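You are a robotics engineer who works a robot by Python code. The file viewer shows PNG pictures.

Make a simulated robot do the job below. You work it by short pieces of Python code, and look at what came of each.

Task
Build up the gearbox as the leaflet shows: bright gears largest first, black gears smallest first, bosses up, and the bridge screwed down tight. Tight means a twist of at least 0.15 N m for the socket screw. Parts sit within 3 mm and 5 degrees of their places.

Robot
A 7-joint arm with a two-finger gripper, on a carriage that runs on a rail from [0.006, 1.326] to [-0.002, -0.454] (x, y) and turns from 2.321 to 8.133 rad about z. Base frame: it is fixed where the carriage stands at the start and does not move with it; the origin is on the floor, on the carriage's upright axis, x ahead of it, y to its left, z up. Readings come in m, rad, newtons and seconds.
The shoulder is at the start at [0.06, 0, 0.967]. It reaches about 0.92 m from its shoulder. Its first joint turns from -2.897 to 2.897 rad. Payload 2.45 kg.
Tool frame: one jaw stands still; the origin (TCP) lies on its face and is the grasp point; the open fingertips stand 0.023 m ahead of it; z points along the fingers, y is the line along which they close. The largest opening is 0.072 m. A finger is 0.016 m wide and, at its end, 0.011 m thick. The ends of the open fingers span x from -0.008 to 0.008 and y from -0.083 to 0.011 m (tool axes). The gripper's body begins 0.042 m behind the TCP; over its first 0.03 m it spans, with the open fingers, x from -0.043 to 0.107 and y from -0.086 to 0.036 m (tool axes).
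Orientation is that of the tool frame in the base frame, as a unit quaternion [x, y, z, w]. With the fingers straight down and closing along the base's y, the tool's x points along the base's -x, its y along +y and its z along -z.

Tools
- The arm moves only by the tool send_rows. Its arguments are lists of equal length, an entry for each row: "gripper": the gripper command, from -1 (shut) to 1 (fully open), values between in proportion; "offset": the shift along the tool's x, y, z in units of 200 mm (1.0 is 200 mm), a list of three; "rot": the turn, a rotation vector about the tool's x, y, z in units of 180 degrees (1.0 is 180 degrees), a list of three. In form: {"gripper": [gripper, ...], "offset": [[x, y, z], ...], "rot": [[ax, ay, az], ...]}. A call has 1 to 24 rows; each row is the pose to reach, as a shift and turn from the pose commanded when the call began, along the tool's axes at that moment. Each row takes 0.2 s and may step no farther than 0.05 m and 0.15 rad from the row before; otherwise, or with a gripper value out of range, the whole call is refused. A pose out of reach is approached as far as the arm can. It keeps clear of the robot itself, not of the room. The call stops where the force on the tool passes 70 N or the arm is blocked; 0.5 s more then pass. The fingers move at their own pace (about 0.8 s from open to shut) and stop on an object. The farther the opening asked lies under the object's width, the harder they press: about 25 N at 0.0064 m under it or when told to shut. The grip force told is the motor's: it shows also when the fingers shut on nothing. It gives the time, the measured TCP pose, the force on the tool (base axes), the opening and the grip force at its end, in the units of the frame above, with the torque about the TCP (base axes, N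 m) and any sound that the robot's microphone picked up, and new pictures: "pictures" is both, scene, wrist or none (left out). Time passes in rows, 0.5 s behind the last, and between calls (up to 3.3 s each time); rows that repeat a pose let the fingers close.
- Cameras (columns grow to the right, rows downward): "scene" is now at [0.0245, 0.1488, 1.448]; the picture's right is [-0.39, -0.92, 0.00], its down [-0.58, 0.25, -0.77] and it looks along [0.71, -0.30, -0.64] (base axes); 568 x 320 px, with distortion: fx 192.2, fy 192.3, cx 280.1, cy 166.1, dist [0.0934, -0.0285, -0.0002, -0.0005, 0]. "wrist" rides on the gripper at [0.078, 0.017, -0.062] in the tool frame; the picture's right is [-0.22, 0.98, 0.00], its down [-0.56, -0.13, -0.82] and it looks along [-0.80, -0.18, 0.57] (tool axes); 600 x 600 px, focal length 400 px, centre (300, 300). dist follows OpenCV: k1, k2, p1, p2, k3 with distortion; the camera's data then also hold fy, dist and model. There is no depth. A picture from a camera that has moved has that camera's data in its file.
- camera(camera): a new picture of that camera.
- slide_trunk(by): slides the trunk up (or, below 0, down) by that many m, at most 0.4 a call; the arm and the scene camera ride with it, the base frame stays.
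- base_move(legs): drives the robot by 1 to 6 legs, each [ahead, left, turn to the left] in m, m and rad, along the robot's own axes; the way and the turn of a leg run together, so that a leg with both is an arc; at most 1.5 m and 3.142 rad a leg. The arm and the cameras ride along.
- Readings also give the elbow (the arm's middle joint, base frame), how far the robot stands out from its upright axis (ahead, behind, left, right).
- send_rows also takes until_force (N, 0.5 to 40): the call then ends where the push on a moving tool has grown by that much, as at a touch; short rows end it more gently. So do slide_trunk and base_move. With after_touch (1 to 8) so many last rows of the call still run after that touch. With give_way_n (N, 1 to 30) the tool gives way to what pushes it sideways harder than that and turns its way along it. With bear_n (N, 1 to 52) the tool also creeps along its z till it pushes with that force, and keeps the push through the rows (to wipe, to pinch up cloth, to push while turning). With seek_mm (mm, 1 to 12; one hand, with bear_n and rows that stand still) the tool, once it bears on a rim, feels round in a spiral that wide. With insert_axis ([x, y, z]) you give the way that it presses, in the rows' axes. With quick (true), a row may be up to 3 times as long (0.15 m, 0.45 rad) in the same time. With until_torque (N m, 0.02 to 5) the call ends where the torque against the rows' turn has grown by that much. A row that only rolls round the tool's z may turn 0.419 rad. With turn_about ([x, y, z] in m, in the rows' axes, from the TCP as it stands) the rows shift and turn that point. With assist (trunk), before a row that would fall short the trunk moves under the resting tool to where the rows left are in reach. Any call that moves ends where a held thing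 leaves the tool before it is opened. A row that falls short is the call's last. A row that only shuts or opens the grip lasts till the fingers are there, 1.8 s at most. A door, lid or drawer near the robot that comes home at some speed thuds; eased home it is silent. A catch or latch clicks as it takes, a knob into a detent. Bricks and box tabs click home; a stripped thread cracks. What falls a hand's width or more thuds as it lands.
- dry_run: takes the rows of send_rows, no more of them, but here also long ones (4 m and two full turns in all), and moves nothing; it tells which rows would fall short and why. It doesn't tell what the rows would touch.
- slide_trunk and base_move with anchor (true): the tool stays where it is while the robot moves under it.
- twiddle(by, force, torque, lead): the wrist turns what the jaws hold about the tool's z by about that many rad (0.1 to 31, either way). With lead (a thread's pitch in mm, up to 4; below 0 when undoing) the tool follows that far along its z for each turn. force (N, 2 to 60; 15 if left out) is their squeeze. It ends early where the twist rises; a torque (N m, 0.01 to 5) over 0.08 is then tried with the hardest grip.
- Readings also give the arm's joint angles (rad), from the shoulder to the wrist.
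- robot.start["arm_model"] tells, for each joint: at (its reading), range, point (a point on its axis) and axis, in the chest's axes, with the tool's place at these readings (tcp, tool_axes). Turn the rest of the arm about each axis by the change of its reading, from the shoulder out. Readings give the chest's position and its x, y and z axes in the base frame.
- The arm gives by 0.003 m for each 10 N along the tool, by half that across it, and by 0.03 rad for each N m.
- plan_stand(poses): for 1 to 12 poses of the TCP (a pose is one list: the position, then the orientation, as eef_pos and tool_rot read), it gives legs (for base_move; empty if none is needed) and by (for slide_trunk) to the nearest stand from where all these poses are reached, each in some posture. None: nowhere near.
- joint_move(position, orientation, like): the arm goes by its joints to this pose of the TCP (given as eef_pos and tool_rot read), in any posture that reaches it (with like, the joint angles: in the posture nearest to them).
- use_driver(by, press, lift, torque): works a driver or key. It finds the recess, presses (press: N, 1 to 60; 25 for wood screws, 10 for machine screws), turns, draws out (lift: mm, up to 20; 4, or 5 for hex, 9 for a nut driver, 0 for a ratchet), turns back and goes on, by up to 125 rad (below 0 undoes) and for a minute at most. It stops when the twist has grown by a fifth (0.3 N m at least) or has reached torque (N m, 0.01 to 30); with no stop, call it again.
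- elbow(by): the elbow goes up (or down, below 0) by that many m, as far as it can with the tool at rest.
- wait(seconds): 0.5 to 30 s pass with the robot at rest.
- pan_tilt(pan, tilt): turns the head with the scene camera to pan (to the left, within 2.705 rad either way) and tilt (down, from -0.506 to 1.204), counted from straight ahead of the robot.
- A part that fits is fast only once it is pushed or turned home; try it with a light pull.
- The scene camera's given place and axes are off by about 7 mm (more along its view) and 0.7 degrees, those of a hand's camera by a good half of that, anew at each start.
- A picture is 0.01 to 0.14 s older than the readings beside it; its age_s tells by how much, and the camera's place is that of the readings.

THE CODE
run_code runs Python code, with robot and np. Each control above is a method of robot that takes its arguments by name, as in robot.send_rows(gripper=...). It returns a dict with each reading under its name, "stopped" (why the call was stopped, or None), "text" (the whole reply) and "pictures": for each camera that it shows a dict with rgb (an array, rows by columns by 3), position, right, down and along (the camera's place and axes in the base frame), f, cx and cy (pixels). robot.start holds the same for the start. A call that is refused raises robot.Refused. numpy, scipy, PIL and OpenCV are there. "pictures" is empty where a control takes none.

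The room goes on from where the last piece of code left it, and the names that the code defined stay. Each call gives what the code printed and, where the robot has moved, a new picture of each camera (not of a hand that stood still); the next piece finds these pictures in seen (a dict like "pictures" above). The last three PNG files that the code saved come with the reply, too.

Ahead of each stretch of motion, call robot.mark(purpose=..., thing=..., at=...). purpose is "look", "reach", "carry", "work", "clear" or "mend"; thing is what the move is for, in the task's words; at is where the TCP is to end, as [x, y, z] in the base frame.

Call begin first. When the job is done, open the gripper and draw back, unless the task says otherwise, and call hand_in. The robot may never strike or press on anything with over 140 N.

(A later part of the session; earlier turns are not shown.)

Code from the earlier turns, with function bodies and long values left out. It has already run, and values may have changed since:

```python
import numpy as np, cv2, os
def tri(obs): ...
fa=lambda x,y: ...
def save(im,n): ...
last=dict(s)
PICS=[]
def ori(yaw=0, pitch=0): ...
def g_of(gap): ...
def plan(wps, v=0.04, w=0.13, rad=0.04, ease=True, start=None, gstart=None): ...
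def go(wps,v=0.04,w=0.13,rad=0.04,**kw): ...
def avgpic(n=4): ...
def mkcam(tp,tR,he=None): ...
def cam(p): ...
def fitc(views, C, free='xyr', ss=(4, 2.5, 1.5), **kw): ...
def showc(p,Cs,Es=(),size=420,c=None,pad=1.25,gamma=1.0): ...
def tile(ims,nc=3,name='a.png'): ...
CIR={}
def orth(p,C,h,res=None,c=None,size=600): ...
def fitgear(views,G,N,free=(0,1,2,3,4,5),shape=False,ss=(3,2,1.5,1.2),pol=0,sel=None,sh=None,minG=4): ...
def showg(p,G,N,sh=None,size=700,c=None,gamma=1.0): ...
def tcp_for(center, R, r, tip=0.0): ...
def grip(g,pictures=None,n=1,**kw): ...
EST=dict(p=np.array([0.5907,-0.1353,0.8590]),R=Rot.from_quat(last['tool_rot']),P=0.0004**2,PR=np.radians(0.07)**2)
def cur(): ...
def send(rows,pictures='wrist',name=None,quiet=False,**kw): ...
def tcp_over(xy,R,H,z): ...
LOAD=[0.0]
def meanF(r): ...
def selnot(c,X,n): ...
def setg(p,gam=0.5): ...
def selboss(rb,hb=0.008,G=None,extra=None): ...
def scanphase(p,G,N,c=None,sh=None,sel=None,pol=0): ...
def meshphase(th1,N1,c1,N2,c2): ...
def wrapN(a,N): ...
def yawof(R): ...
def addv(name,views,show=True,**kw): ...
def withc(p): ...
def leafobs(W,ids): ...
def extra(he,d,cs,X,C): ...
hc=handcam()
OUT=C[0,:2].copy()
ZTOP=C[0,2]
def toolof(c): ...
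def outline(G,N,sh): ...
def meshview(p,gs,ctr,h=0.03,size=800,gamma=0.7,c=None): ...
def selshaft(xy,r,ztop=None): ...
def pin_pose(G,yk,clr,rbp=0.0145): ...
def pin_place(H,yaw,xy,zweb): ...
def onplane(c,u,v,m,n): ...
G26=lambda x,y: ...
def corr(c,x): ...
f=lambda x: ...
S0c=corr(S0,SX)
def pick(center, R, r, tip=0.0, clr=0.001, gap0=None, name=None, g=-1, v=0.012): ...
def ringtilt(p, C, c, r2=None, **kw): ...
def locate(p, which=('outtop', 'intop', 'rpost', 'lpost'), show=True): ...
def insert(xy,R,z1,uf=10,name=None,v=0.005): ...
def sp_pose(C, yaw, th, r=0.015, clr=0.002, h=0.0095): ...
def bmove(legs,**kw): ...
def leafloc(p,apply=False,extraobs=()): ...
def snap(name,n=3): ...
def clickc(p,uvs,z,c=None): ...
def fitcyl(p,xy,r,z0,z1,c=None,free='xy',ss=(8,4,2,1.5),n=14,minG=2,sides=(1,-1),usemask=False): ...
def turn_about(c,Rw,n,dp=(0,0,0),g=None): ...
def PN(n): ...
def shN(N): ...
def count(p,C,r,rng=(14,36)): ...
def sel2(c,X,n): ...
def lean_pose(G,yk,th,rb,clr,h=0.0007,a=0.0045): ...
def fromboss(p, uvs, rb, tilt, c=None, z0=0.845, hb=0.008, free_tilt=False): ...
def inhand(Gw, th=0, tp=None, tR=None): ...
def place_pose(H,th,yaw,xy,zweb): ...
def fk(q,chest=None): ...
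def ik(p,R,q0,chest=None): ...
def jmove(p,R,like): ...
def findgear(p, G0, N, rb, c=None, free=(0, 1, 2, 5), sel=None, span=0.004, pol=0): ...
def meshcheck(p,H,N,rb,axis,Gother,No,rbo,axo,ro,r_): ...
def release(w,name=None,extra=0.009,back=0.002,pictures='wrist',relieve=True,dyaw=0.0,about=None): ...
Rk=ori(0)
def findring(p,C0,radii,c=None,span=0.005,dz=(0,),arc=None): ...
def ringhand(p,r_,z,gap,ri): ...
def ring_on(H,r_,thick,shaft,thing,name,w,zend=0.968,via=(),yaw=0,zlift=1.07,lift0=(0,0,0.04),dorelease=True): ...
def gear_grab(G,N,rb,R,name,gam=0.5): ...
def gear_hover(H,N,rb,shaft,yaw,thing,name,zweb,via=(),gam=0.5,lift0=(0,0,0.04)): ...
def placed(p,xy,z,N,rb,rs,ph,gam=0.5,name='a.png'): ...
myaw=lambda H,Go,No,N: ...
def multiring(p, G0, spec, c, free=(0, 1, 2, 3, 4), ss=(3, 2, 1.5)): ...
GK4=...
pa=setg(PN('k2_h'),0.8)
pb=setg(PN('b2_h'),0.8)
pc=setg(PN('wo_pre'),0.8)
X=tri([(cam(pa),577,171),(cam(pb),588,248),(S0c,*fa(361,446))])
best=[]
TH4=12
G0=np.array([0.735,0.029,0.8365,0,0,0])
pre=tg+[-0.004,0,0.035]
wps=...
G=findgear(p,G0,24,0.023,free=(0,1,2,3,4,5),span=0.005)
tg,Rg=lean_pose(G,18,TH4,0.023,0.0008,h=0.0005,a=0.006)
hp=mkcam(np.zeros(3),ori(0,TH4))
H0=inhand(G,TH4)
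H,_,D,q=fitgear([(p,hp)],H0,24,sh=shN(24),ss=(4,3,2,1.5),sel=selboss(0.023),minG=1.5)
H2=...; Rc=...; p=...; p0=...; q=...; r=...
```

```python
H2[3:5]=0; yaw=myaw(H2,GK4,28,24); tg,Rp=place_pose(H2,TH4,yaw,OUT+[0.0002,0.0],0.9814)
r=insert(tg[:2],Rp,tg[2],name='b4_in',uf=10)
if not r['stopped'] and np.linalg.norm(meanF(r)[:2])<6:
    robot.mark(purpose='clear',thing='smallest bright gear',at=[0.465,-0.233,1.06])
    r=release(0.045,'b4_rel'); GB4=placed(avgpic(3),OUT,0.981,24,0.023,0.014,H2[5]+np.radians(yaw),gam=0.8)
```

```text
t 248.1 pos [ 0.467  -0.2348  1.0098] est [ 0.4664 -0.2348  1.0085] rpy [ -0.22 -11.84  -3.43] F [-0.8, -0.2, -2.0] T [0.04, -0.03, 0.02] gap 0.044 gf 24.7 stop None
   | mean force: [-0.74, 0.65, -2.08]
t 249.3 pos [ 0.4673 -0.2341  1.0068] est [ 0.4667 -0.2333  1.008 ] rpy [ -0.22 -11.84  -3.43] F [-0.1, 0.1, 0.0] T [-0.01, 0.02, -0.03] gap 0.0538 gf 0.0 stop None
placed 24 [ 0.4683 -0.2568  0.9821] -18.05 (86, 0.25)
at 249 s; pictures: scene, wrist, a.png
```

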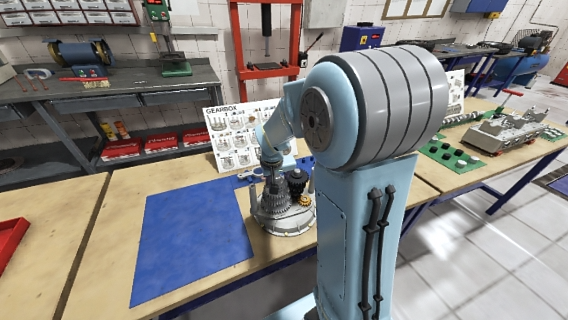

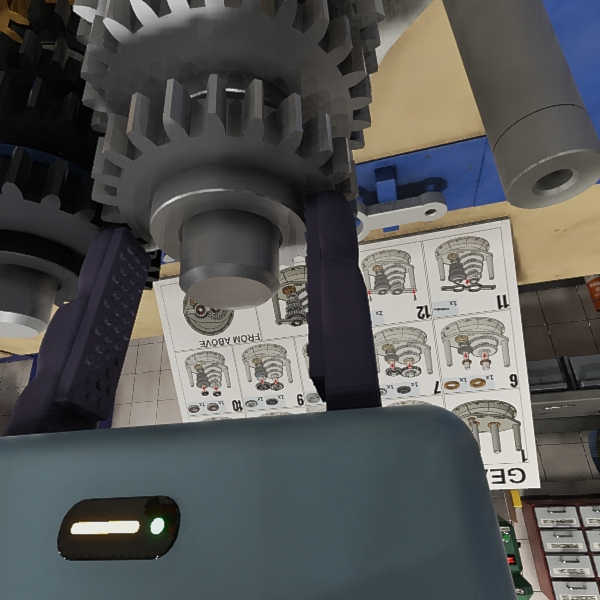

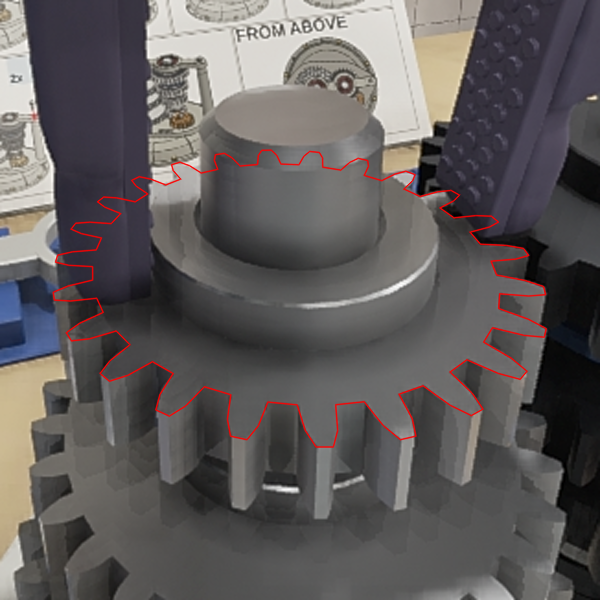

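```python
pa,pb,pc,pd=setg(PN('b1_a'),1),setg(PN('k1_h'),1),setg(PN('k1_in'),1),setg(PN('way1'),1)
BG,E,q=fitc([(pa,dict(arc=(40,140))),(pa,dict(arc=(220,320))),(pb,dict(arc=(130,230)))],[0.6898,-0.2581,0.8503,0.0325],'r',ss=(3,2,1.5)); print('big outer',BG,q)
BSi,E,q=fitc([pa,pc],[0.689,-0.336,0.8503,0.023],'xyr',ss=(3,2,1.5),pol=1,arc=(-180,180)); print('small inner',BSi,q)
BSo,E,q=fitc([(pa,dict(arc=(40,140))),(pa,dict(arc=(220,320)))],[*BSi[:3],0.029],'r',ss=(3,2,1.5)); print('small outer',BSo,q)
BL_,E,q=fitc([(pb,dict(arc=(-70,130))),(pd,dict(arc=(-70,110)))],[0.6617,-0.2817,0.8345,0.0255],'r',ss=(2,1.5)); print('bearing outer',BL_,q)
im=orth(pa,[0.675,-0.29,0.8503],0.075,size=700); im2=orth(pb,[0.675,-0.29,0.8345],0.075,size=700)
for i_ in(im,im2):
    for C in(BG,BSi,BSo,BL_,CIR['brbig'][0]): cv2.circle(i_,(int((-0.29+0.075-C[1])/0.15*700),int((0.675+0.075-C[0])/0.15*700)),int(C[3]/0.15*700),(255,0,0),1)
tile([im,im2],2)
```

```text
big outer [ 0.6898 -0.2581  0.8503  0.034 ] (180, 0.55)
small inner [ 0.6896 -0.3362  0.8503  0.0231] (60, 0.25)
small outer [ 0.6896 -0.3362  0.8503  0.031 ] (120, 0.22)
bearing outer [ 0.6617 -0.2817  0.8345  0.0266] (99, 0.41)
at 249 s; pictures: a.png
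```

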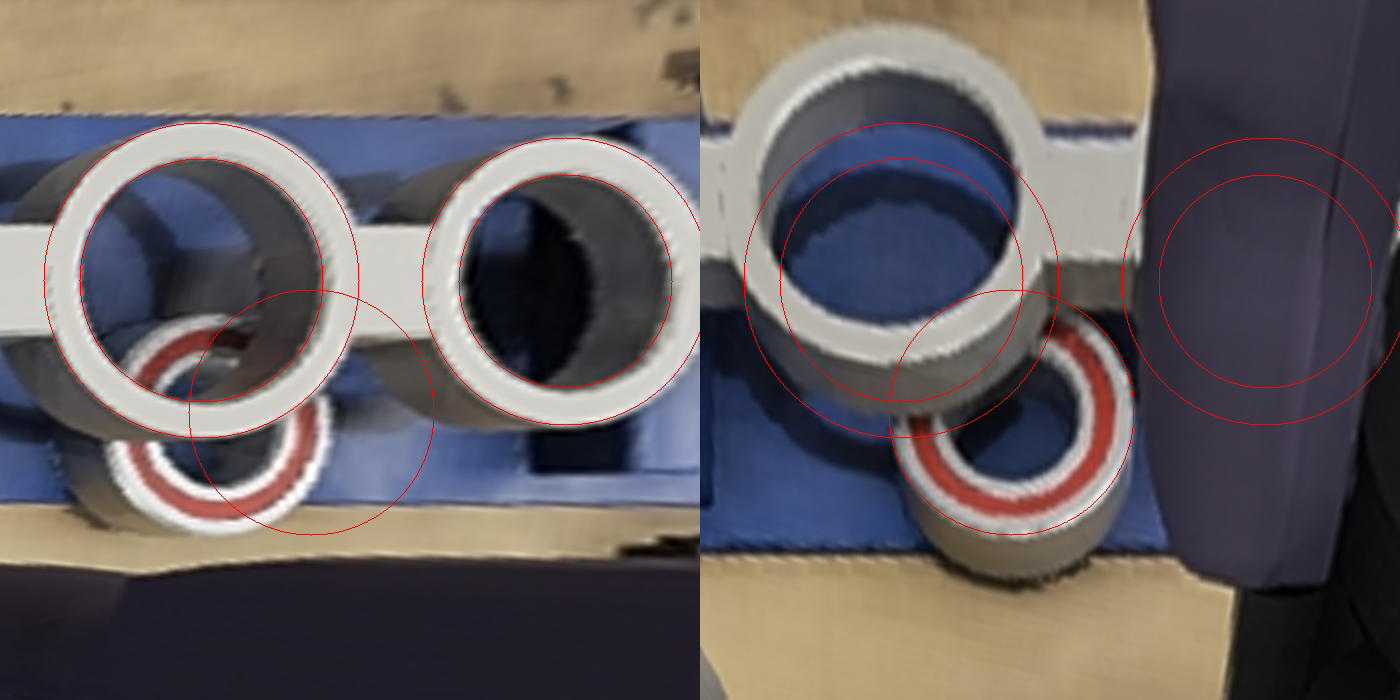

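```python
BL=np.array([0.6617,-0.2817,0.8245]); Rs=ori(3)
def bl_tcp(C,d,clr): return np.array(C[:3])+Rs.apply([d+0.008,0.026+clr,-0.024])
tg=bl_tcp(BL,0.006,0.002); pre=tg+[-0.002,0,0.036]
robot.mark(purpose='reach',thing='bearing for the OUTPUT shaft',at=tg.tolist())
p0,Rc=cur()
r=go([(np.r_[p0[:2],1.07],Rc,g_of(0.056)),((0.645,-0.25,1.06),Rs,g_of(0.06)),(pre+[0,0,0.06],Rs,g_of(0.06)),(pre,Rs,g_of(0.06))],v=0.038,rad=0.03,name='bl_pre'); print(r['joint angles'])
p=setg(avgpic(3),0.8)
X=findring(p,[*BL[:2],0.8345],[0.0223,0.0182],span=0.003); print(X)
C,E,q=fitc([p],[*X,0.0223],'xyr',ss=(3,2,1.5),arc=(-110,130),pol=1); print(C,q)
Co,Eo,q=fitc([p],[*C[:3],0.026],'r',ss=(3,2,1.5),arc=(-110,130)); print(Co,q)
B1,E1,q=fitc([p],[0.6898,-0.2581,0.8503,0.0262],'xy',ss=(5,3,2,1.5),pol=1); print(B1,q)
B2,E2,q=fitc([p],BSi,'xy',ss=(5,3,2,1.5),pol=1); print(B2,q)
save(showc(p,[C,Co,B1,B2,[*B1[:3],0.034],[*B2[:3],0.031]],E+Eo+E1+E2,size=1000,pad=1.05),'a.png')
```

```text
t 252.4 pos [ 0.6464 -0.253   0.8849] est [ 0.6458 -0.2538  0.885 ] rpy [-0.   -0.11  3.09] F [-0.3, -0.2, 0.2] T [0.01, 0.0, 0.0] gap 0.0592 gf 0.1 stop None
[-0.023, 0.768, -0.133, 1.468, -0.173, 1.068, -0.482]
[ 0.6612 -0.2822  0.8345]
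[ 0.6614 -0.2822  0.8345  0.0225] (50, 0.12)
[ 0.6614 -0.2822  0.8345  0.0266] (37, 0.31)
[ 0.6896 -0.2581  0.8503  0.0262] (29, 0.12)
[ 0.6891 -0.3359  0.8503  0.0231] (29, 0.17)
at 252 s; pictures: scene, wrist, a.png
```

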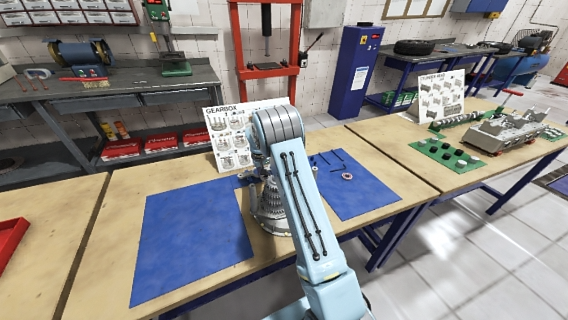

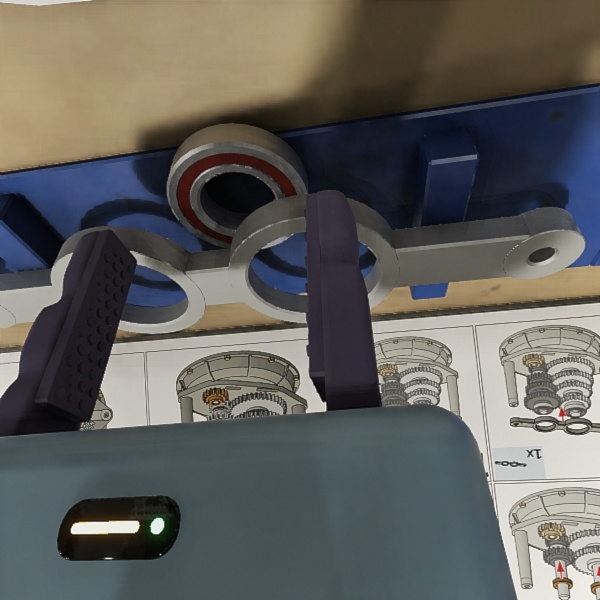

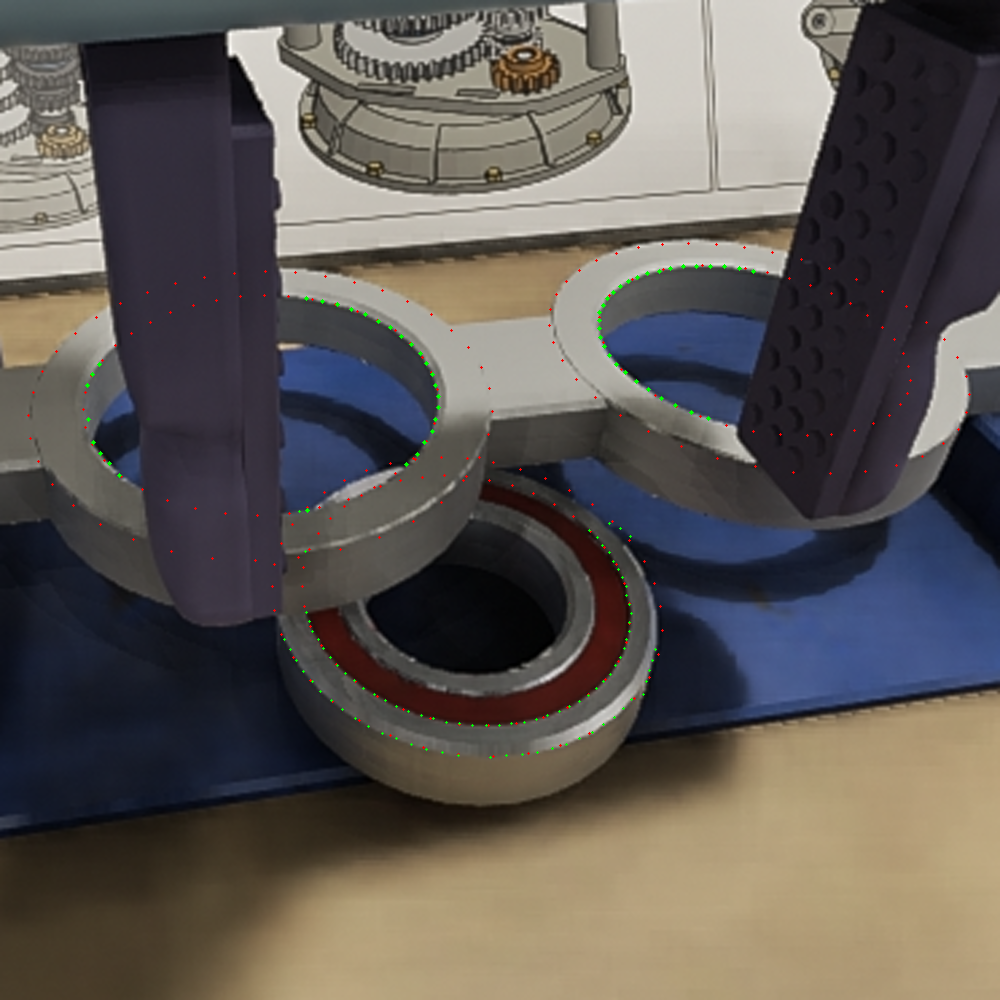

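```python
BL=np.array([0.6613,-0.2822,0.8246]); tg=bl_tcp(BL,0.0058,0.0003)
r=go([(tg+[-0.0008,0.001,0.028],Rs,g_of(0.059)),(tg+[-0.0002,0.0006,0.01],Rs,g_of(0.058)),(tg,Rs,g_of(0.058))],v=0.006,rad=0.004,until_force=4,pictures=None)
if not r['stopped']:
    r=grip(g_of(0.046),pictures='wrist',name='bl_g1')
    p=setg(avgpic(2),0.7); X=findring(p,[*BL[:2],0.8345],[0.0223,0.0182],span=0.004); print(X)
```

```text
t 254.5 pos [ 0.6456 -0.2569  0.8487] est [ 0.646  -0.2567  0.8486] rpy [-0.12 -0.11  3.09] F [-1.4, 0.2, -0.1] T [0.04, 0.01, -0.01] gap 0.0584 gf 0.0 stop None
t 255.2 pos [ 0.6456 -0.2569  0.8487] est [ 0.6457 -0.2568  0.8485] rpy [-0.12 -0.11  3.09] F [0.8, 0.5, -0.3] T [-0.01, 0.03, 0.03] gap 0.0487 gf 9.7 stop None
   | mean force: [-0.09, 0.0, -0.22]
[ 0.6628 -0.2812  0.8345]
at 255 s; pictures: scene, wrist
```

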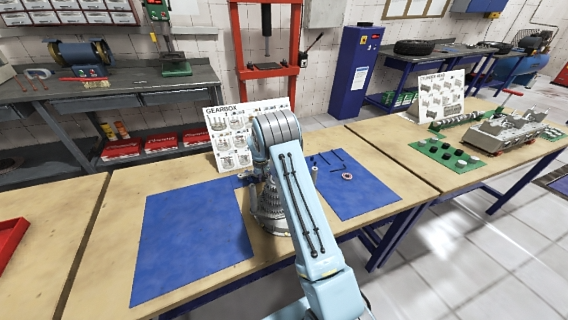

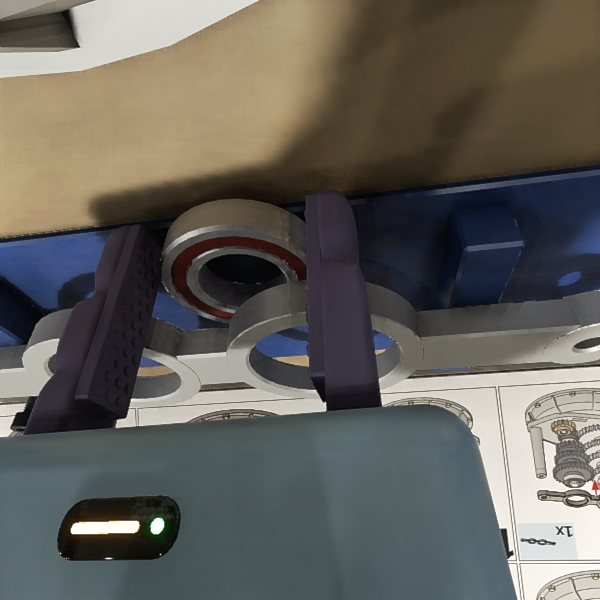

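```python
robot.mark(purpose='carry',thing='bearing for the OUTPUT shaft',at=[0.634,-0.27,0.849])
p0,Rc=cur()
r=go([(p0+[-0.006,-0.001,0.0003],Rc),(p0+[-0.0122,-0.013,0.0003],Rc)],v=0.005,rad=0.004,until_force=5,name='bl_out')
p=setg(avgpic(2),0.7); X=findring(p,[0.6506,-0.294,0.8345],[0.0223,0.0182],span=0.004); print(X)
C,E,q=fitc([p],[*X,0.0224],'xy',ss=(3,2,1.5),arc=(-110,110),pol=1); print(C,q)
B1,E1,q=fitc([p],[0.6898,-0.2581,0.8503,0.0262],'xy',ss=(5,3,2,1.5),pol=1); print(B1,q)
```

```text
t 256.7 pos [ 0.6339 -0.2693  0.8494] est [ 0.6336 -0.2697  0.8489] rpy [-0.   -0.11  3.09] F [-0.1, -0.1, 0.3] T [0.01, 0.01, 0.0] gap 0.0487 gf 9.5 stop None
[ 0.6511 -0.2945  0.8345]
[ 0.651  -0.2943  0.8345  0.0224] (43, 0.16)
[ 0.6904 -0.2585  0.8503  0.0262] (36, 0.17)
at 257 s; pictures: scene, wrist
```

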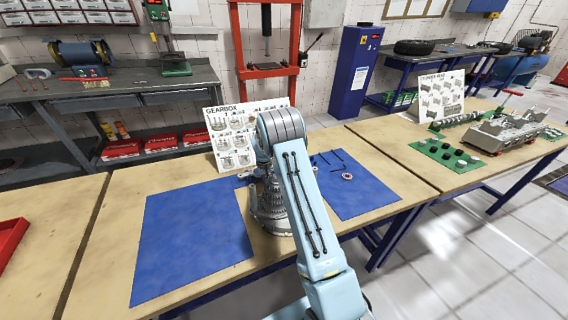

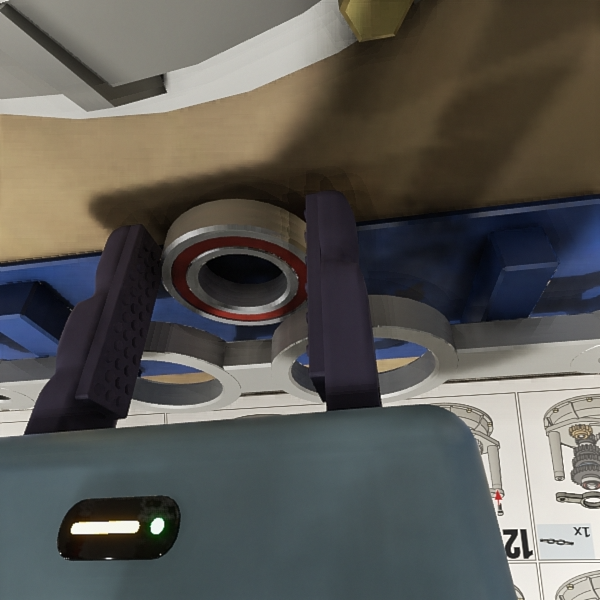

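```python
p0,Rc=cur(); R1=ori(1); tg=np.array([0.651,-0.2943,0.8246])+R1.apply([0.0038,0.0264,-0.024])
rows=[(p0,Rc,g_of(0.055)),(p0+[0,0.0015,0],Rc,g_of(0.058))]+plan([(tg+[-0.003,0.0008,0],R1),(tg,R1)],v=0.005,rad=0.002,start=(p0+[0,0.0015,0],Rc),gstart=g_of(0.058))
r=send(rows,until_force=4,pictures=None)
if not r['stopped']:
    r=grip(-1,pictures='wrist',name='bl_g')
    p0,Rc=cur(); LOAD[0]=1.2
    r=go([(p0+[-0.003,-0.002,0.0008],Rc),(p0+[-0.0095,-0.0047,0.001],Rc),(p0+[-0.0098,-0.0047,0.030],Rc)],v=0.006,rad=0.002,until_force=5,name='bl_up')
    p=setg(avgpic(3),0.7); X=findring(p,[0.0038,-r['finger_gap']/2,-0.0142],[0.0224,0.0182],c=hc,span=0.003); print(X)
    G,R_,im=multiring(p,np.r_[X,0,0],[(0,0.0224,(-179,179),1,False),(0,0.0182,(-179,179),-1,True)],hc); save(im,'a.png')
```

```text
t 258.7 pos [ 0.6445 -0.2693  0.8482] est [ 0.6463 -0.2682  0.8485] rpy [-0.11  0.    1.15] F [0.4, -0.4, -0.2] T [0.0, 0.03, -0.01] gap 0.0576 gf 0.1 stop None
t 259.7 pos [ 0.6445 -0.2695  0.8482] est [ 0.6461 -0.2684  0.8485] rpy [-0.11  0.    1.15] F [0.2, 0.7, -0.4] T [-0.03, -0.01, -0.03] gap 0.0511 gf 24.9 stop None
   | mean force: [0.02, -0.19, -0.35]
t 261.9 pos [ 0.6376 -0.2728  0.8785] est [ 0.6364 -0.2731  0.8784] rpy [0.   0.   1.15] F [-0.2, -0.3, -0.1] T [0.01, 0.01, -0.01] gap 0.0511 gf 25.2 stop None
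[ 0.0038 -0.0261 -0.0142]
multi [ 0.0035 -0.026  -0.0137] [0.19 0.01] [0.0224 0.0175] 72 0.11
at 262 s; pictures: scene, wrist, a.png
```

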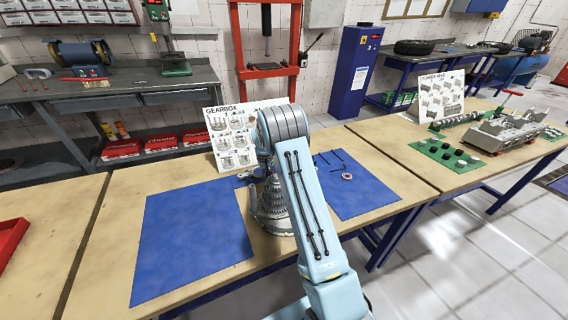

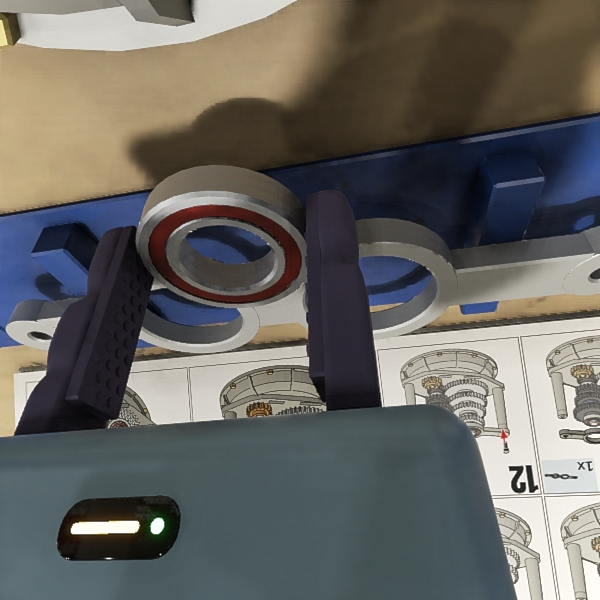

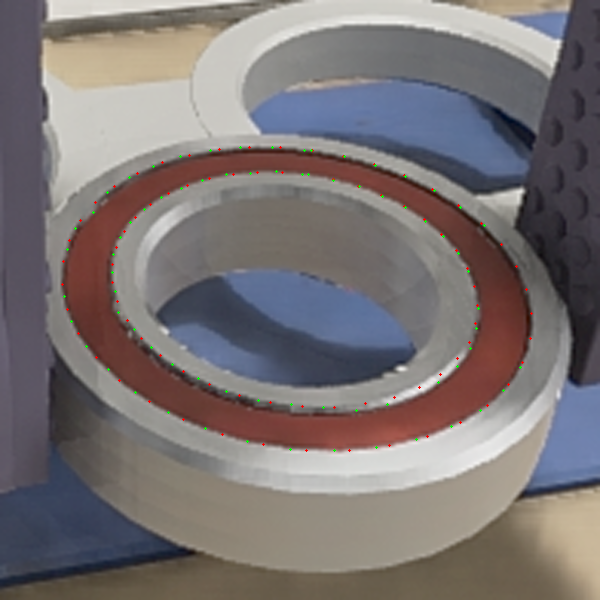

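```python
r=ring_on(np.array([0.003,-0.0258,-0.0136]),0.0224,0.012,'out','bearing for the OUTPUT shaft','bl',0.052,zend=1.0152,lift0=(0.002,0,0.04),via=[((0.635,-0.265,1.065),ori(0))],zlift=1.065)
```

```text
t 264.5 pos [ 0.4654 -0.231   1.0386] est [ 0.4651 -0.2309  1.0384] rpy [-0.11 -0.23  0.  ] F [-0.2, -0.2, 0.0] T [0.04, -0.02, 0.0] gap 0.0511 gf 25.0 stop None
[-0.105, 0.185, -0.154, 1.951, -0.288, 1.18, -0.382]
ring in hand [ 0.0035 -0.0259 -0.0137] [0.025  0.1116] (49, 0.11)
intop xy@z [-1.   1.3] xyz [ 0.7 -0.9 -1.8] (37, 0.12)
lpost xy@z [-1.1  0.1] xyz [-0.5  0.4 -0.8] (59, 0.17)
t 266.0 pos [ 0.4644 -0.232   1.0165] est [ 0.464  -0.231   1.0157] rpy [0.23 0.11 0.  ] F [1.9, -0.8, -0.4] T [-0.02, -0.07, 0.09] gap 0.0511 gf 25.3 stop None
   | mean force: [2.66, -0.87, -0.68]
t 267.5 pos [ 0.465  -0.2277  1.0163] est [ 0.4644 -0.2289  1.0157] rpy [0.23 0.11 0.  ] F [0.3, -0.5, 0.4] T [-0.03, 0.01, 0.03] gap 0.0609 gf 0.0 stop None
at 268 s; pictures: scene, wrist, b.png
```

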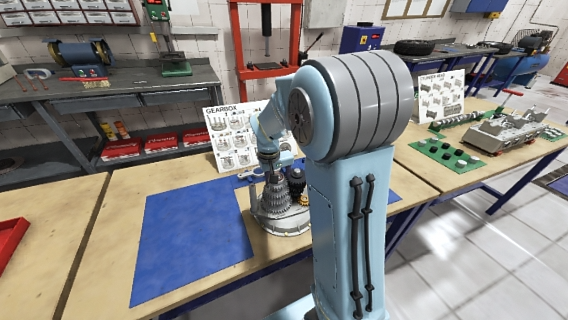

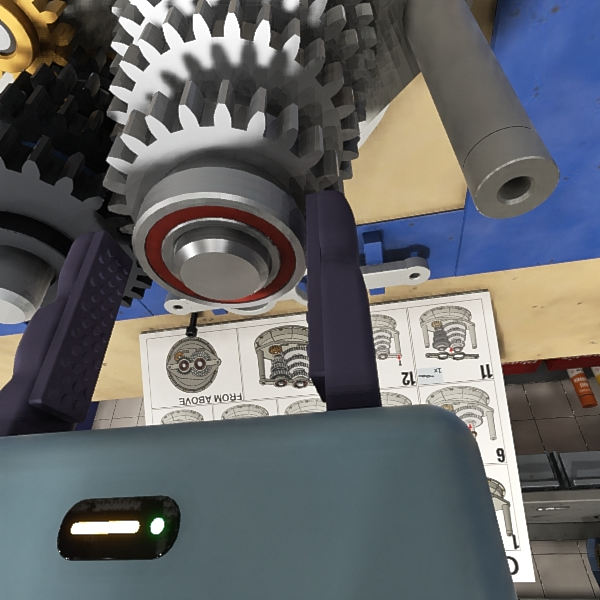

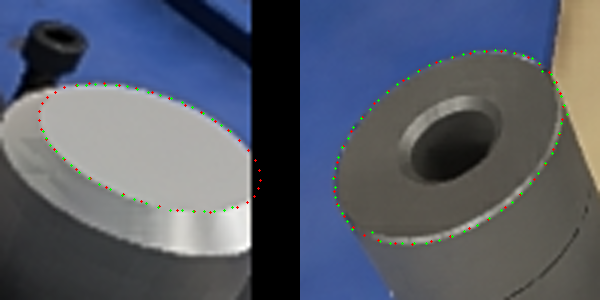

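```python
p=setg(avgpic(2),0.8); print(fitc([p],[*OUT,1.0013,0.0224],'xyz',ss=(4,2,1.5),pol=1,minG=2)[::2])
BS=np.array([0.5173,-0.6341,0.8262]); pre=tcp_for(BS,Rk,0.023+0.003,0.035)
robot.mark(purpose='reach',thing='bearing for the INPUT shaft',at=tcp_for(BS,Rk,0.023).tolist())
p0,Rc=cur()
r=go([(np.r_[p0[:2],1.07],Rc,g_of(0.06)),((0.51,-0.55,1.06),Rk,g_of(0.058)),(pre+[0,0,0.06],Rk,g_of(0.058)),(pre,Rk,g_of(0.058))],v=0.042,rad=0.03,name='bs_pre'); print(r['joint angles'])
p=setg(avgpic(3),0.8)
X=findring(p,[*BS[:2],0.8364],[0.0192,0.0145],span=0.003); print(X)
C,E,q=fitc([p],[*X,0.0192],'xyr',ss=(3,2,1.5),pol=1); print(C,q)
save(showc(p,[C],E,size=600,pad=1.6),'a.png')
```

```text
(array([ 0.4688, -0.2567,  1.001 ,  0.0224]), (60, 0.08))
t 271.2 pos [ 0.5166 -0.6077  0.8841] est [ 0.5165 -0.6082  0.8837] rpy [ 0.34  0.34 -0.11] F [-0.3, -0.4, 0.7] T [-0.01, -0.01, 0.0] gap 0.0574 gf 0.0 stop None
[0.555, 0.81, -0.26, 1.405, -0.079, 1.129, -1.171]
[ 0.5168 -0.6341  0.8364]
[ 0.5171 -0.6341  0.8364  0.0193] (60, 0.1)
at 271 s; pictures: scene, wrist, a.png
```

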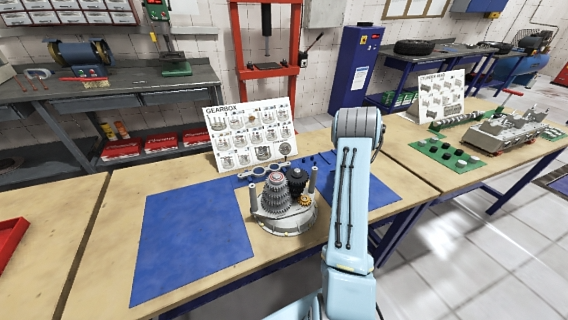

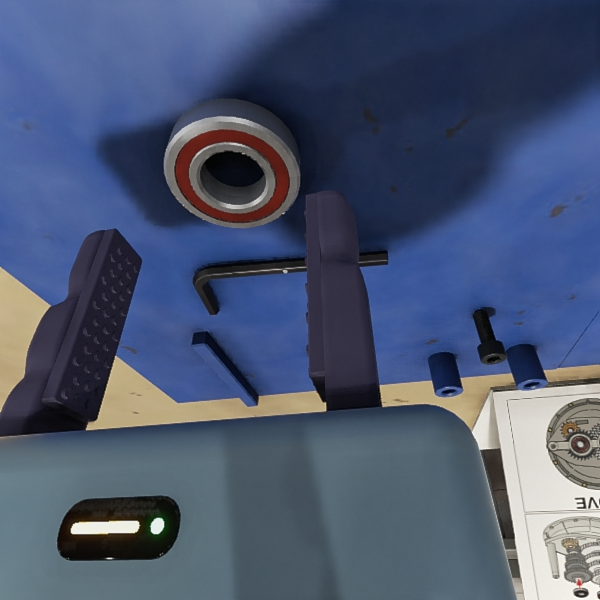

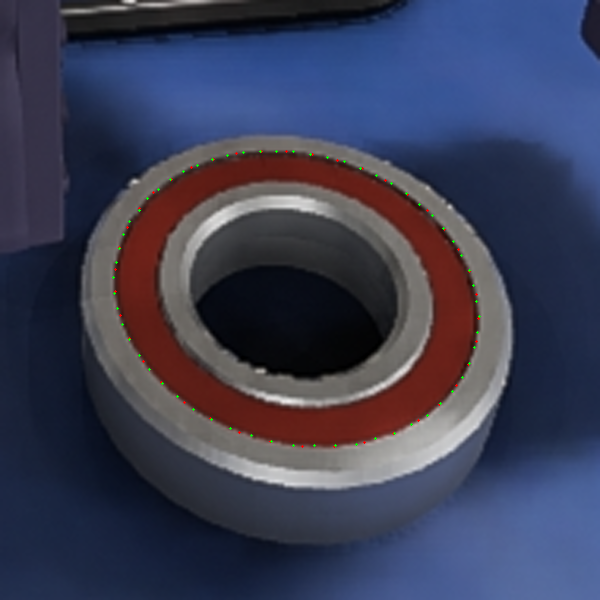

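```python
r=pick([C[0],C[1],0.8262],Rk,0.023,name='bs_g')
p=setg(avgpic(3),0.7); C,C2=ringhand(p,0.0193,0.8364-EST['true'][2],r['finger_gap'],0.0145)
if abs(C2[0])<0.002 and abs(C2[2]-C[2])<0.001:
    LOAD[0]=1.0; H=(C[:3]+C2[:3])/2
    r=ring_on(H,0.0193,0.012,'in','bearing for the INPUT shaft','bs',0.046,zend=1.0013-H[2]+0.0002,lift0=(0,0.003,0.05),via=[((0.50,-0.52,1.065),ori(0))],zlift=1.065)
```

```text
t 272.6 pos [ 0.516  -0.6105  0.8499] est [ 0.5167 -0.6102  0.8501] rpy [-0.46 -0.34  0.  ] F [0.1, 0.1, 0.8] T [0.0, 0.01, -0.02] gap 0.0551 gf 0.0 stop None
t 273.7 pos [ 0.5165 -0.6085  0.8519] est [ 0.5165 -0.6097  0.8507] rpy [-0.69 -0.35 -0.23] F [-0.1, 0.3, -0.4] T [-0.04, -0.01, 0.01] gap 0.0454 gf 24.8 stop None
   | mean force: [0.2, -0.01, 0.23]
at z [ 0.0004 -0.0224 -0.0143  0.0191] (51, 0.27) | known r [ 0.0014 -0.0229 -0.0153  0.0193] | by gap [ 0.0012 -0.0228 -0.0151] 0.019249532405066456
t 276.8 pos [ 0.4664 -0.3136  1.0402] est [ 0.4664 -0.3133  1.0403] rpy [ 0.11 -0.23 -0.11] F [0.6, -0.2, -1.1] T [0.04, 0.0, 0.05] gap 0.0454 gf 24.7 stop None
[0.033, 0.211, -0.23, 1.911, -0.272, 1.203, -0.613]
ring in hand [ 0.0009 -0.0227 -0.0148] [0.6224 0.4061] (51, 0.1)
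outtop xy@z [ 0.7 -0.2] xyz [ 0.7 -0.2  0. ] (56, 0.12)
rpost xy@z [ 0.8 -0.4] xyz [0.2 0.5 0.9] (53, 0.12)
t 278.3 pos [ 0.4674 -0.3111  1.017 ] est [ 0.4677 -0.3122  1.0167] rpy [0.   0.34 0.  ] F [-3.3, 0.8, 0.1] T [0.05, 0.04, -0.09] gap 0.0454 gf 24.3 stop None
   | mean force: [-3.46, 1.29, -0.68]
t 279.8 pos [ 0.4664 -0.3106  1.017 ] est [ 0.4668 -0.3102  1.0166] rpy [0.   0.34 0.11] F [0.2, 0.2, -0.1] T [-0.03, 0.03, 0.01] gap 0.0548 gf 0.0 stop None
at 280 s; pictures: scene, wrist, a.png, b.png
```

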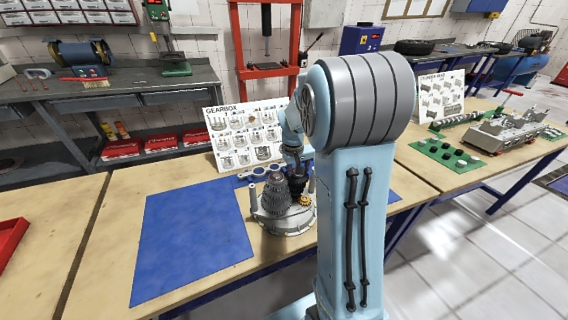

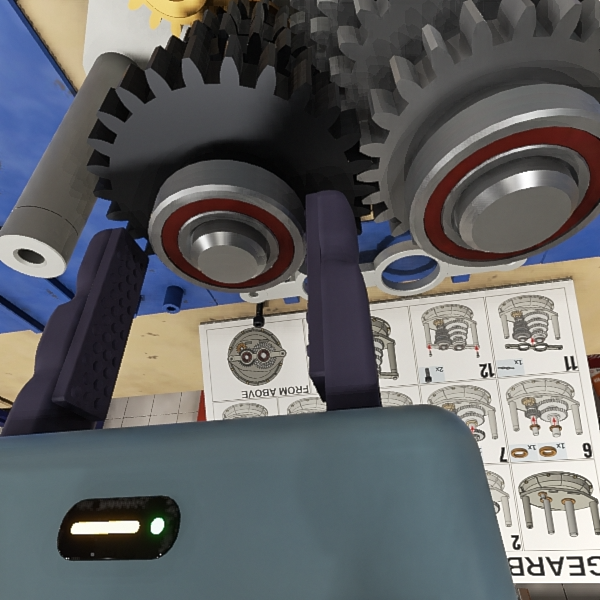

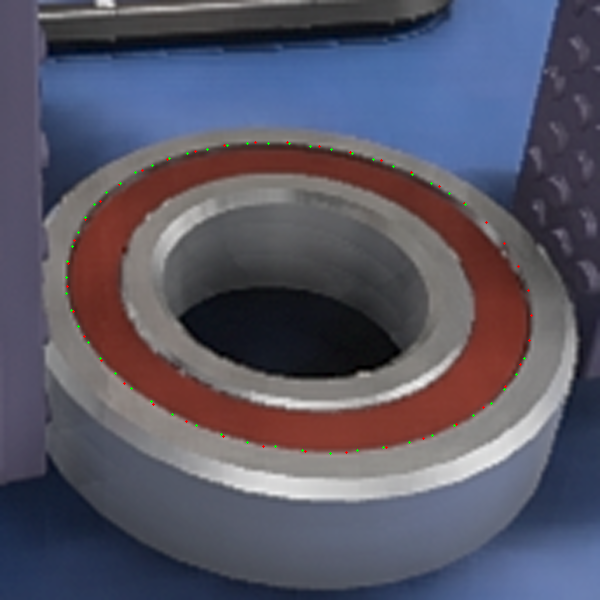

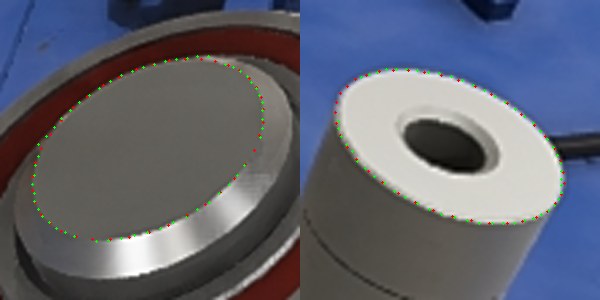

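```python
p=snap('brg_in_after')
s=robot.camera(camera='scene')['pictures']['scene']
save(np.ascontiguousarray(p['rgb'][::-1,::-1]),'a.png')
save(cv2.resize(s['rgb'],None,fx=2.5,fy=2.5,interpolation=cv2.INTER_CUBIC),'b.png')
print([q['name'] for q in PICS if q['cam']=='wrist'])
print(last['text'])
print(CIR)
```

```text
0.9763, 357.4579],
       [293.9468, 357.4417],
       [296.7851, 356.584 ],
       [299.6468, 356.4322],
       [301.4375, 329.9107],
       [298.2905, 329.4844],
       [295.1075, 328.6301],
       [291.7531, 328.5439]]), 11: array([[292.599 , 381.47  ],
       [288.9213, 381.5067],
       [285.2791, 381.5918],
       [281.7992, 382.4572],
       [278.3749, 382.714 ],
       [275.2061, 383.5346],
       [272.2579, 384.4005],
       [269.5639, 385.3285],
       [267.1195, 386.248 ],
       [265.0636, 387.4022],
       [263.319 , 388.5544],
       [261.9163, 389.7381],
       [260.7645, 390.8795],
       [259.7604, 392.0204],
       [259.5095, 393.3941],
       [259.6041, 394.7276],
       [260.3073, 395.8995],
       [260.9276, 397.1861],
       [261.9897, 398.3851],
       [263.335 , 399.5765],
       [265.0144, 400.6583],
       [266.9701, 401.6515],
       [269.1875, 402.5153],
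       [271.5848, 403.3966],
       [274.1647, 404.2571],
       [277.0182, 404.5584],
       [279.8794, 405.4116],
       [282.9586, 405.4893],
       [286.0837, 405.6233],
       [289.2263, 406.3468],
       [292.4386, 406.3866],
       [295.65  , 406.3413],
       [298.7954, 405.6503],
       [301.9161, 405.4991],
       [304.9892, 405.4144],
       [307.8477, 404.5664],
       [310.6907, 404.2524],
       [313.2804, 403.4481],
       [303.3817, 382.5024],
       [299.8457, 382.3871],
       [296.2742, 381.5449]])}), 'b1bore': (array([ 0.5678, -0.1352,  0.844 ,  0.0144]), {3: array([[243.041 , 136.3138],
       [240.5053, 135.5521],
       [237.892 , 135.5063],
       [235.3163, 135.5451],
       [232.7549, 135.6185],
       [230.3759, 136.4273],
       [228.028 , 137.1101],
       [225.7993, 138.0128],
       [223.9089, 139.4065],
       [222.082 , 140.7751],
       [220.2513, 142.1449],
       [218.8584, 143.9045],
       [217.6082, 145.7537],
       [217.1991, 147.9494],
       [216.425 , 149.9784],
       [216.4464, 152.1553],
       [216.4878, 154.2977],
       [217.2697, 156.3472],
       [217.6089, 158.4561],
       [218.4537, 160.454 ],
       [219.6536, 162.2959],
       [220.9892, 164.0498],
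       [220.9429, 166.9995],
       [222.6623, 168.7098],
       [224.6138, 170.1798],
       [226.684 , 171.482 ],
       [228.8198, 172.6682],
       [231.0638, 173.6357],
       [233.3439, 174.4874],
       [235.6255, 175.3397],
       [238.0615, 175.502 ],
       [240.4523, 175.4849],
       [242.7773, 175.5832],
       [245.0724, 175.5012],
       [247.3585, 175.4701],
       [249.6012, 175.1705],
       [251.7132, 174.4731],
       [253.7059, 173.5859],
       [255.6138, 172.607 ],
       [257.4314, 171.5108],
       [259.0952, 170.2217],
       [260.5716, 168.7414],
       [261.927 , 167.144 ],
       [262.8225, 165.2608],
       [263.7117, 163.3688],
       [264.445 , 161.3675],
       [264.438 , 159.2126],
       [264.4148, 157.0607],
       [264.3854, 154.8417],
       [263.5959, 152.716 ],
       [262.6951, 150.6129],
       [261.5836, 148.5609],
       [260.1684, 146.641 ],
       [258.6705, 144.7241],
       [256.9696, 142.902 ],
       [255.0606, 141.2146],
       [252.7708, 139.9912],
       [250.5192, 138.6929],
       [248.1047, 137.6731],
       [245.6916, 136.5728]])}), 'b1boss': (array([ 0.5674, -0.1351,  0.844 ,  0.0222]), {3: array([[243.9809, 124.508 ],
       [239.8792, 124.3254],
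       [235.8767, 123.5411],
       [228.0012, 124.4431],
       [224.284 , 125.3692],
       [220.6437, 126.3309],
       [217.2264, 127.7297],
       [214.2216, 129.7086],
       [211.3263, 131.7316],
       [208.6943, 134.0294],
       [206.3776, 136.6152],
       [204.8121, 139.6542],
       [203.6126, 142.8103],
       [202.6166, 146.0384],
       [202.5372, 149.4119],
       [202.5641, 152.7721],
       [202.6711, 156.2003],
       [203.8497, 159.4507],
       [205.1726, 162.6489],
       [206.8705, 165.7019],
       [209.0182, 168.4977],
       [211.0176, 171.4523],
       [213.5318, 174.0357],
       [216.5934, 176.0181],
       [219.5711, 178.0617],
       [222.8001, 179.7012],
       [226.0259, 181.3205],
       [229.4609, 182.4225],
       [232.8744, 183.501 ],
       [236.4366, 183.799 ],
       [239.8804, 184.4664],
       [253.3934, 183.4616],
       [256.516 , 182.4933],
       [259.6014, 181.519 ],
       [270.8156, 175.2209],
       [274.8158, 166.5877],
       [275.7508, 163.5776],
       [276.4388, 160.4394],
       [276.3974, 157.172 ],
       [276.4665, 153.8034],
       [276.0998, 150.3299],
       [275.1504, 146.8538],
       [273.4283, 143.5792],
       [271.1558, 140.5526],
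       [268.8344, 137.4843],
       [265.9381, 134.8124],
       [262.93  , 132.1706],
       [259.4071, 130.1109],
       [255.8066, 128.1458],
       [251.9276, 126.7059],
       [247.9981, 125.4358]])}), 'bearL': (array([ 0.6617, -0.2817,  0.8345,  0.0223]), {1: array([[424.7178, 204.1507],
       [424.4947, 203.2123],
       [424.2315, 202.2827],
       [423.7808, 201.4221],
       [423.2854, 200.5818],
       [422.6915, 199.7915],
       [421.9676, 199.0927],
       [421.1806, 198.4427],
       [420.3153, 197.8632],
       [419.4666, 197.2171],
       [418.4832, 196.7261],
       [417.4573, 196.2577],
       [416.4171, 195.7185],
       [415.2163, 195.5481],
       [413.9813, 195.4802],
       [412.753 , 195.3103],
       [411.5362, 194.7069],
       [410.2177, 194.6451],
       [408.8749, 194.6292],
       [407.5096, 194.6479],
       [406.1781, 195.1489],
       [404.8264, 195.4139],
       [403.4303, 195.512 ],
       [402.0915, 195.9157],
       [400.794 , 196.4391],
       [399.4336, 196.7666],
       [398.1812, 197.3664],
       [396.9257, 197.9267],
       [395.7215, 198.5605],
       [394.5585, 199.233 ],
       [393.4347, 199.9337],
       [392.3761, 200.6905],
       [391.438 , 201.5527],
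       [390.5557, 202.4254],
       [389.6864, 203.2684],
       [388.9647, 204.1988],
       [388.3629, 205.1688],
       [387.7801, 206.1023],
       [387.1151, 206.9628],
       [386.6629, 207.9071],
       [386.4356, 208.8988],
       [386.2579, 209.8584],
       [385.5866, 210.7242],
       [385.5795, 211.6893],
       [385.5424, 212.6331],
       [385.5531, 213.573 ],
       [385.646 , 214.509 ],
       [385.8001, 215.4474],
       [386.3034, 216.2559],
       [386.7548, 217.0777],
       [387.253 , 217.8845],
       [387.8954, 218.599 ],
       [388.6103, 219.2587],
       [389.3178, 219.9544],
       [390.1549, 220.5263],
       [390.9894, 221.1495],
       [391.871 , 221.7722],
       [392.8507, 222.283 ],
       [393.9357, 222.5994],
       [394.9625, 223.2101]]), 12: array([[403.1548, 198.2455],
       [402.212 , 197.4867],
       [401.2076, 196.7598],
       [400.1849, 195.9857],
       [398.9907, 195.4428],
       [397.7921, 194.8332],
       [396.4525, 194.5012],
       [395.1017, 194.1396],
       [393.7651, 193.562 ],
       [392.2914, 193.4869],
       [390.8055, 193.4294],
       [389.3353, 192.725 ],
       [387.7827, 192.6242],
       [386.2097, 192.6638],
       [384.6896, 193.4199],
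       [383.1115, 193.4654],
       [381.5095, 193.5176],
       [379.9036, 193.6698],
       [378.4294, 194.3499],
       [376.8613, 194.677 ],
       [375.4162, 195.3469],
       [373.8988, 195.8093],
       [372.5121, 196.5406],
       [371.1531, 197.2816],
       [369.8741, 198.1166],
       [368.6169, 198.9399],
       [367.449 , 199.845 ],
       [366.2995, 200.7319],
       [365.2516, 201.6954],
       [364.2575, 202.6738],
       [363.2902, 203.6455],
       [362.5062, 204.7299],
       [361.7847, 205.8177],
       [360.9443, 206.8138],
       [360.554 , 208.0182],
       [360.2898, 209.2176],
       [359.7121, 210.2787],
       [364.4139, 224.1033],
       [365.3271, 224.8073],
       [366.4167, 225.2779],
       [367.5239, 225.7158],
       [368.6097, 226.2165],
       [369.6601, 226.8739],
       [370.7945, 227.435 ],
       [372.0752, 227.6177],
       [373.2725, 228.2152],
       [374.5881, 228.4297]])}), 'lpost': (array([ 0.4684, -0.172 ,  0.9907,  0.0109]), {})}
at 280 s; pictures: a.png, b.png
```

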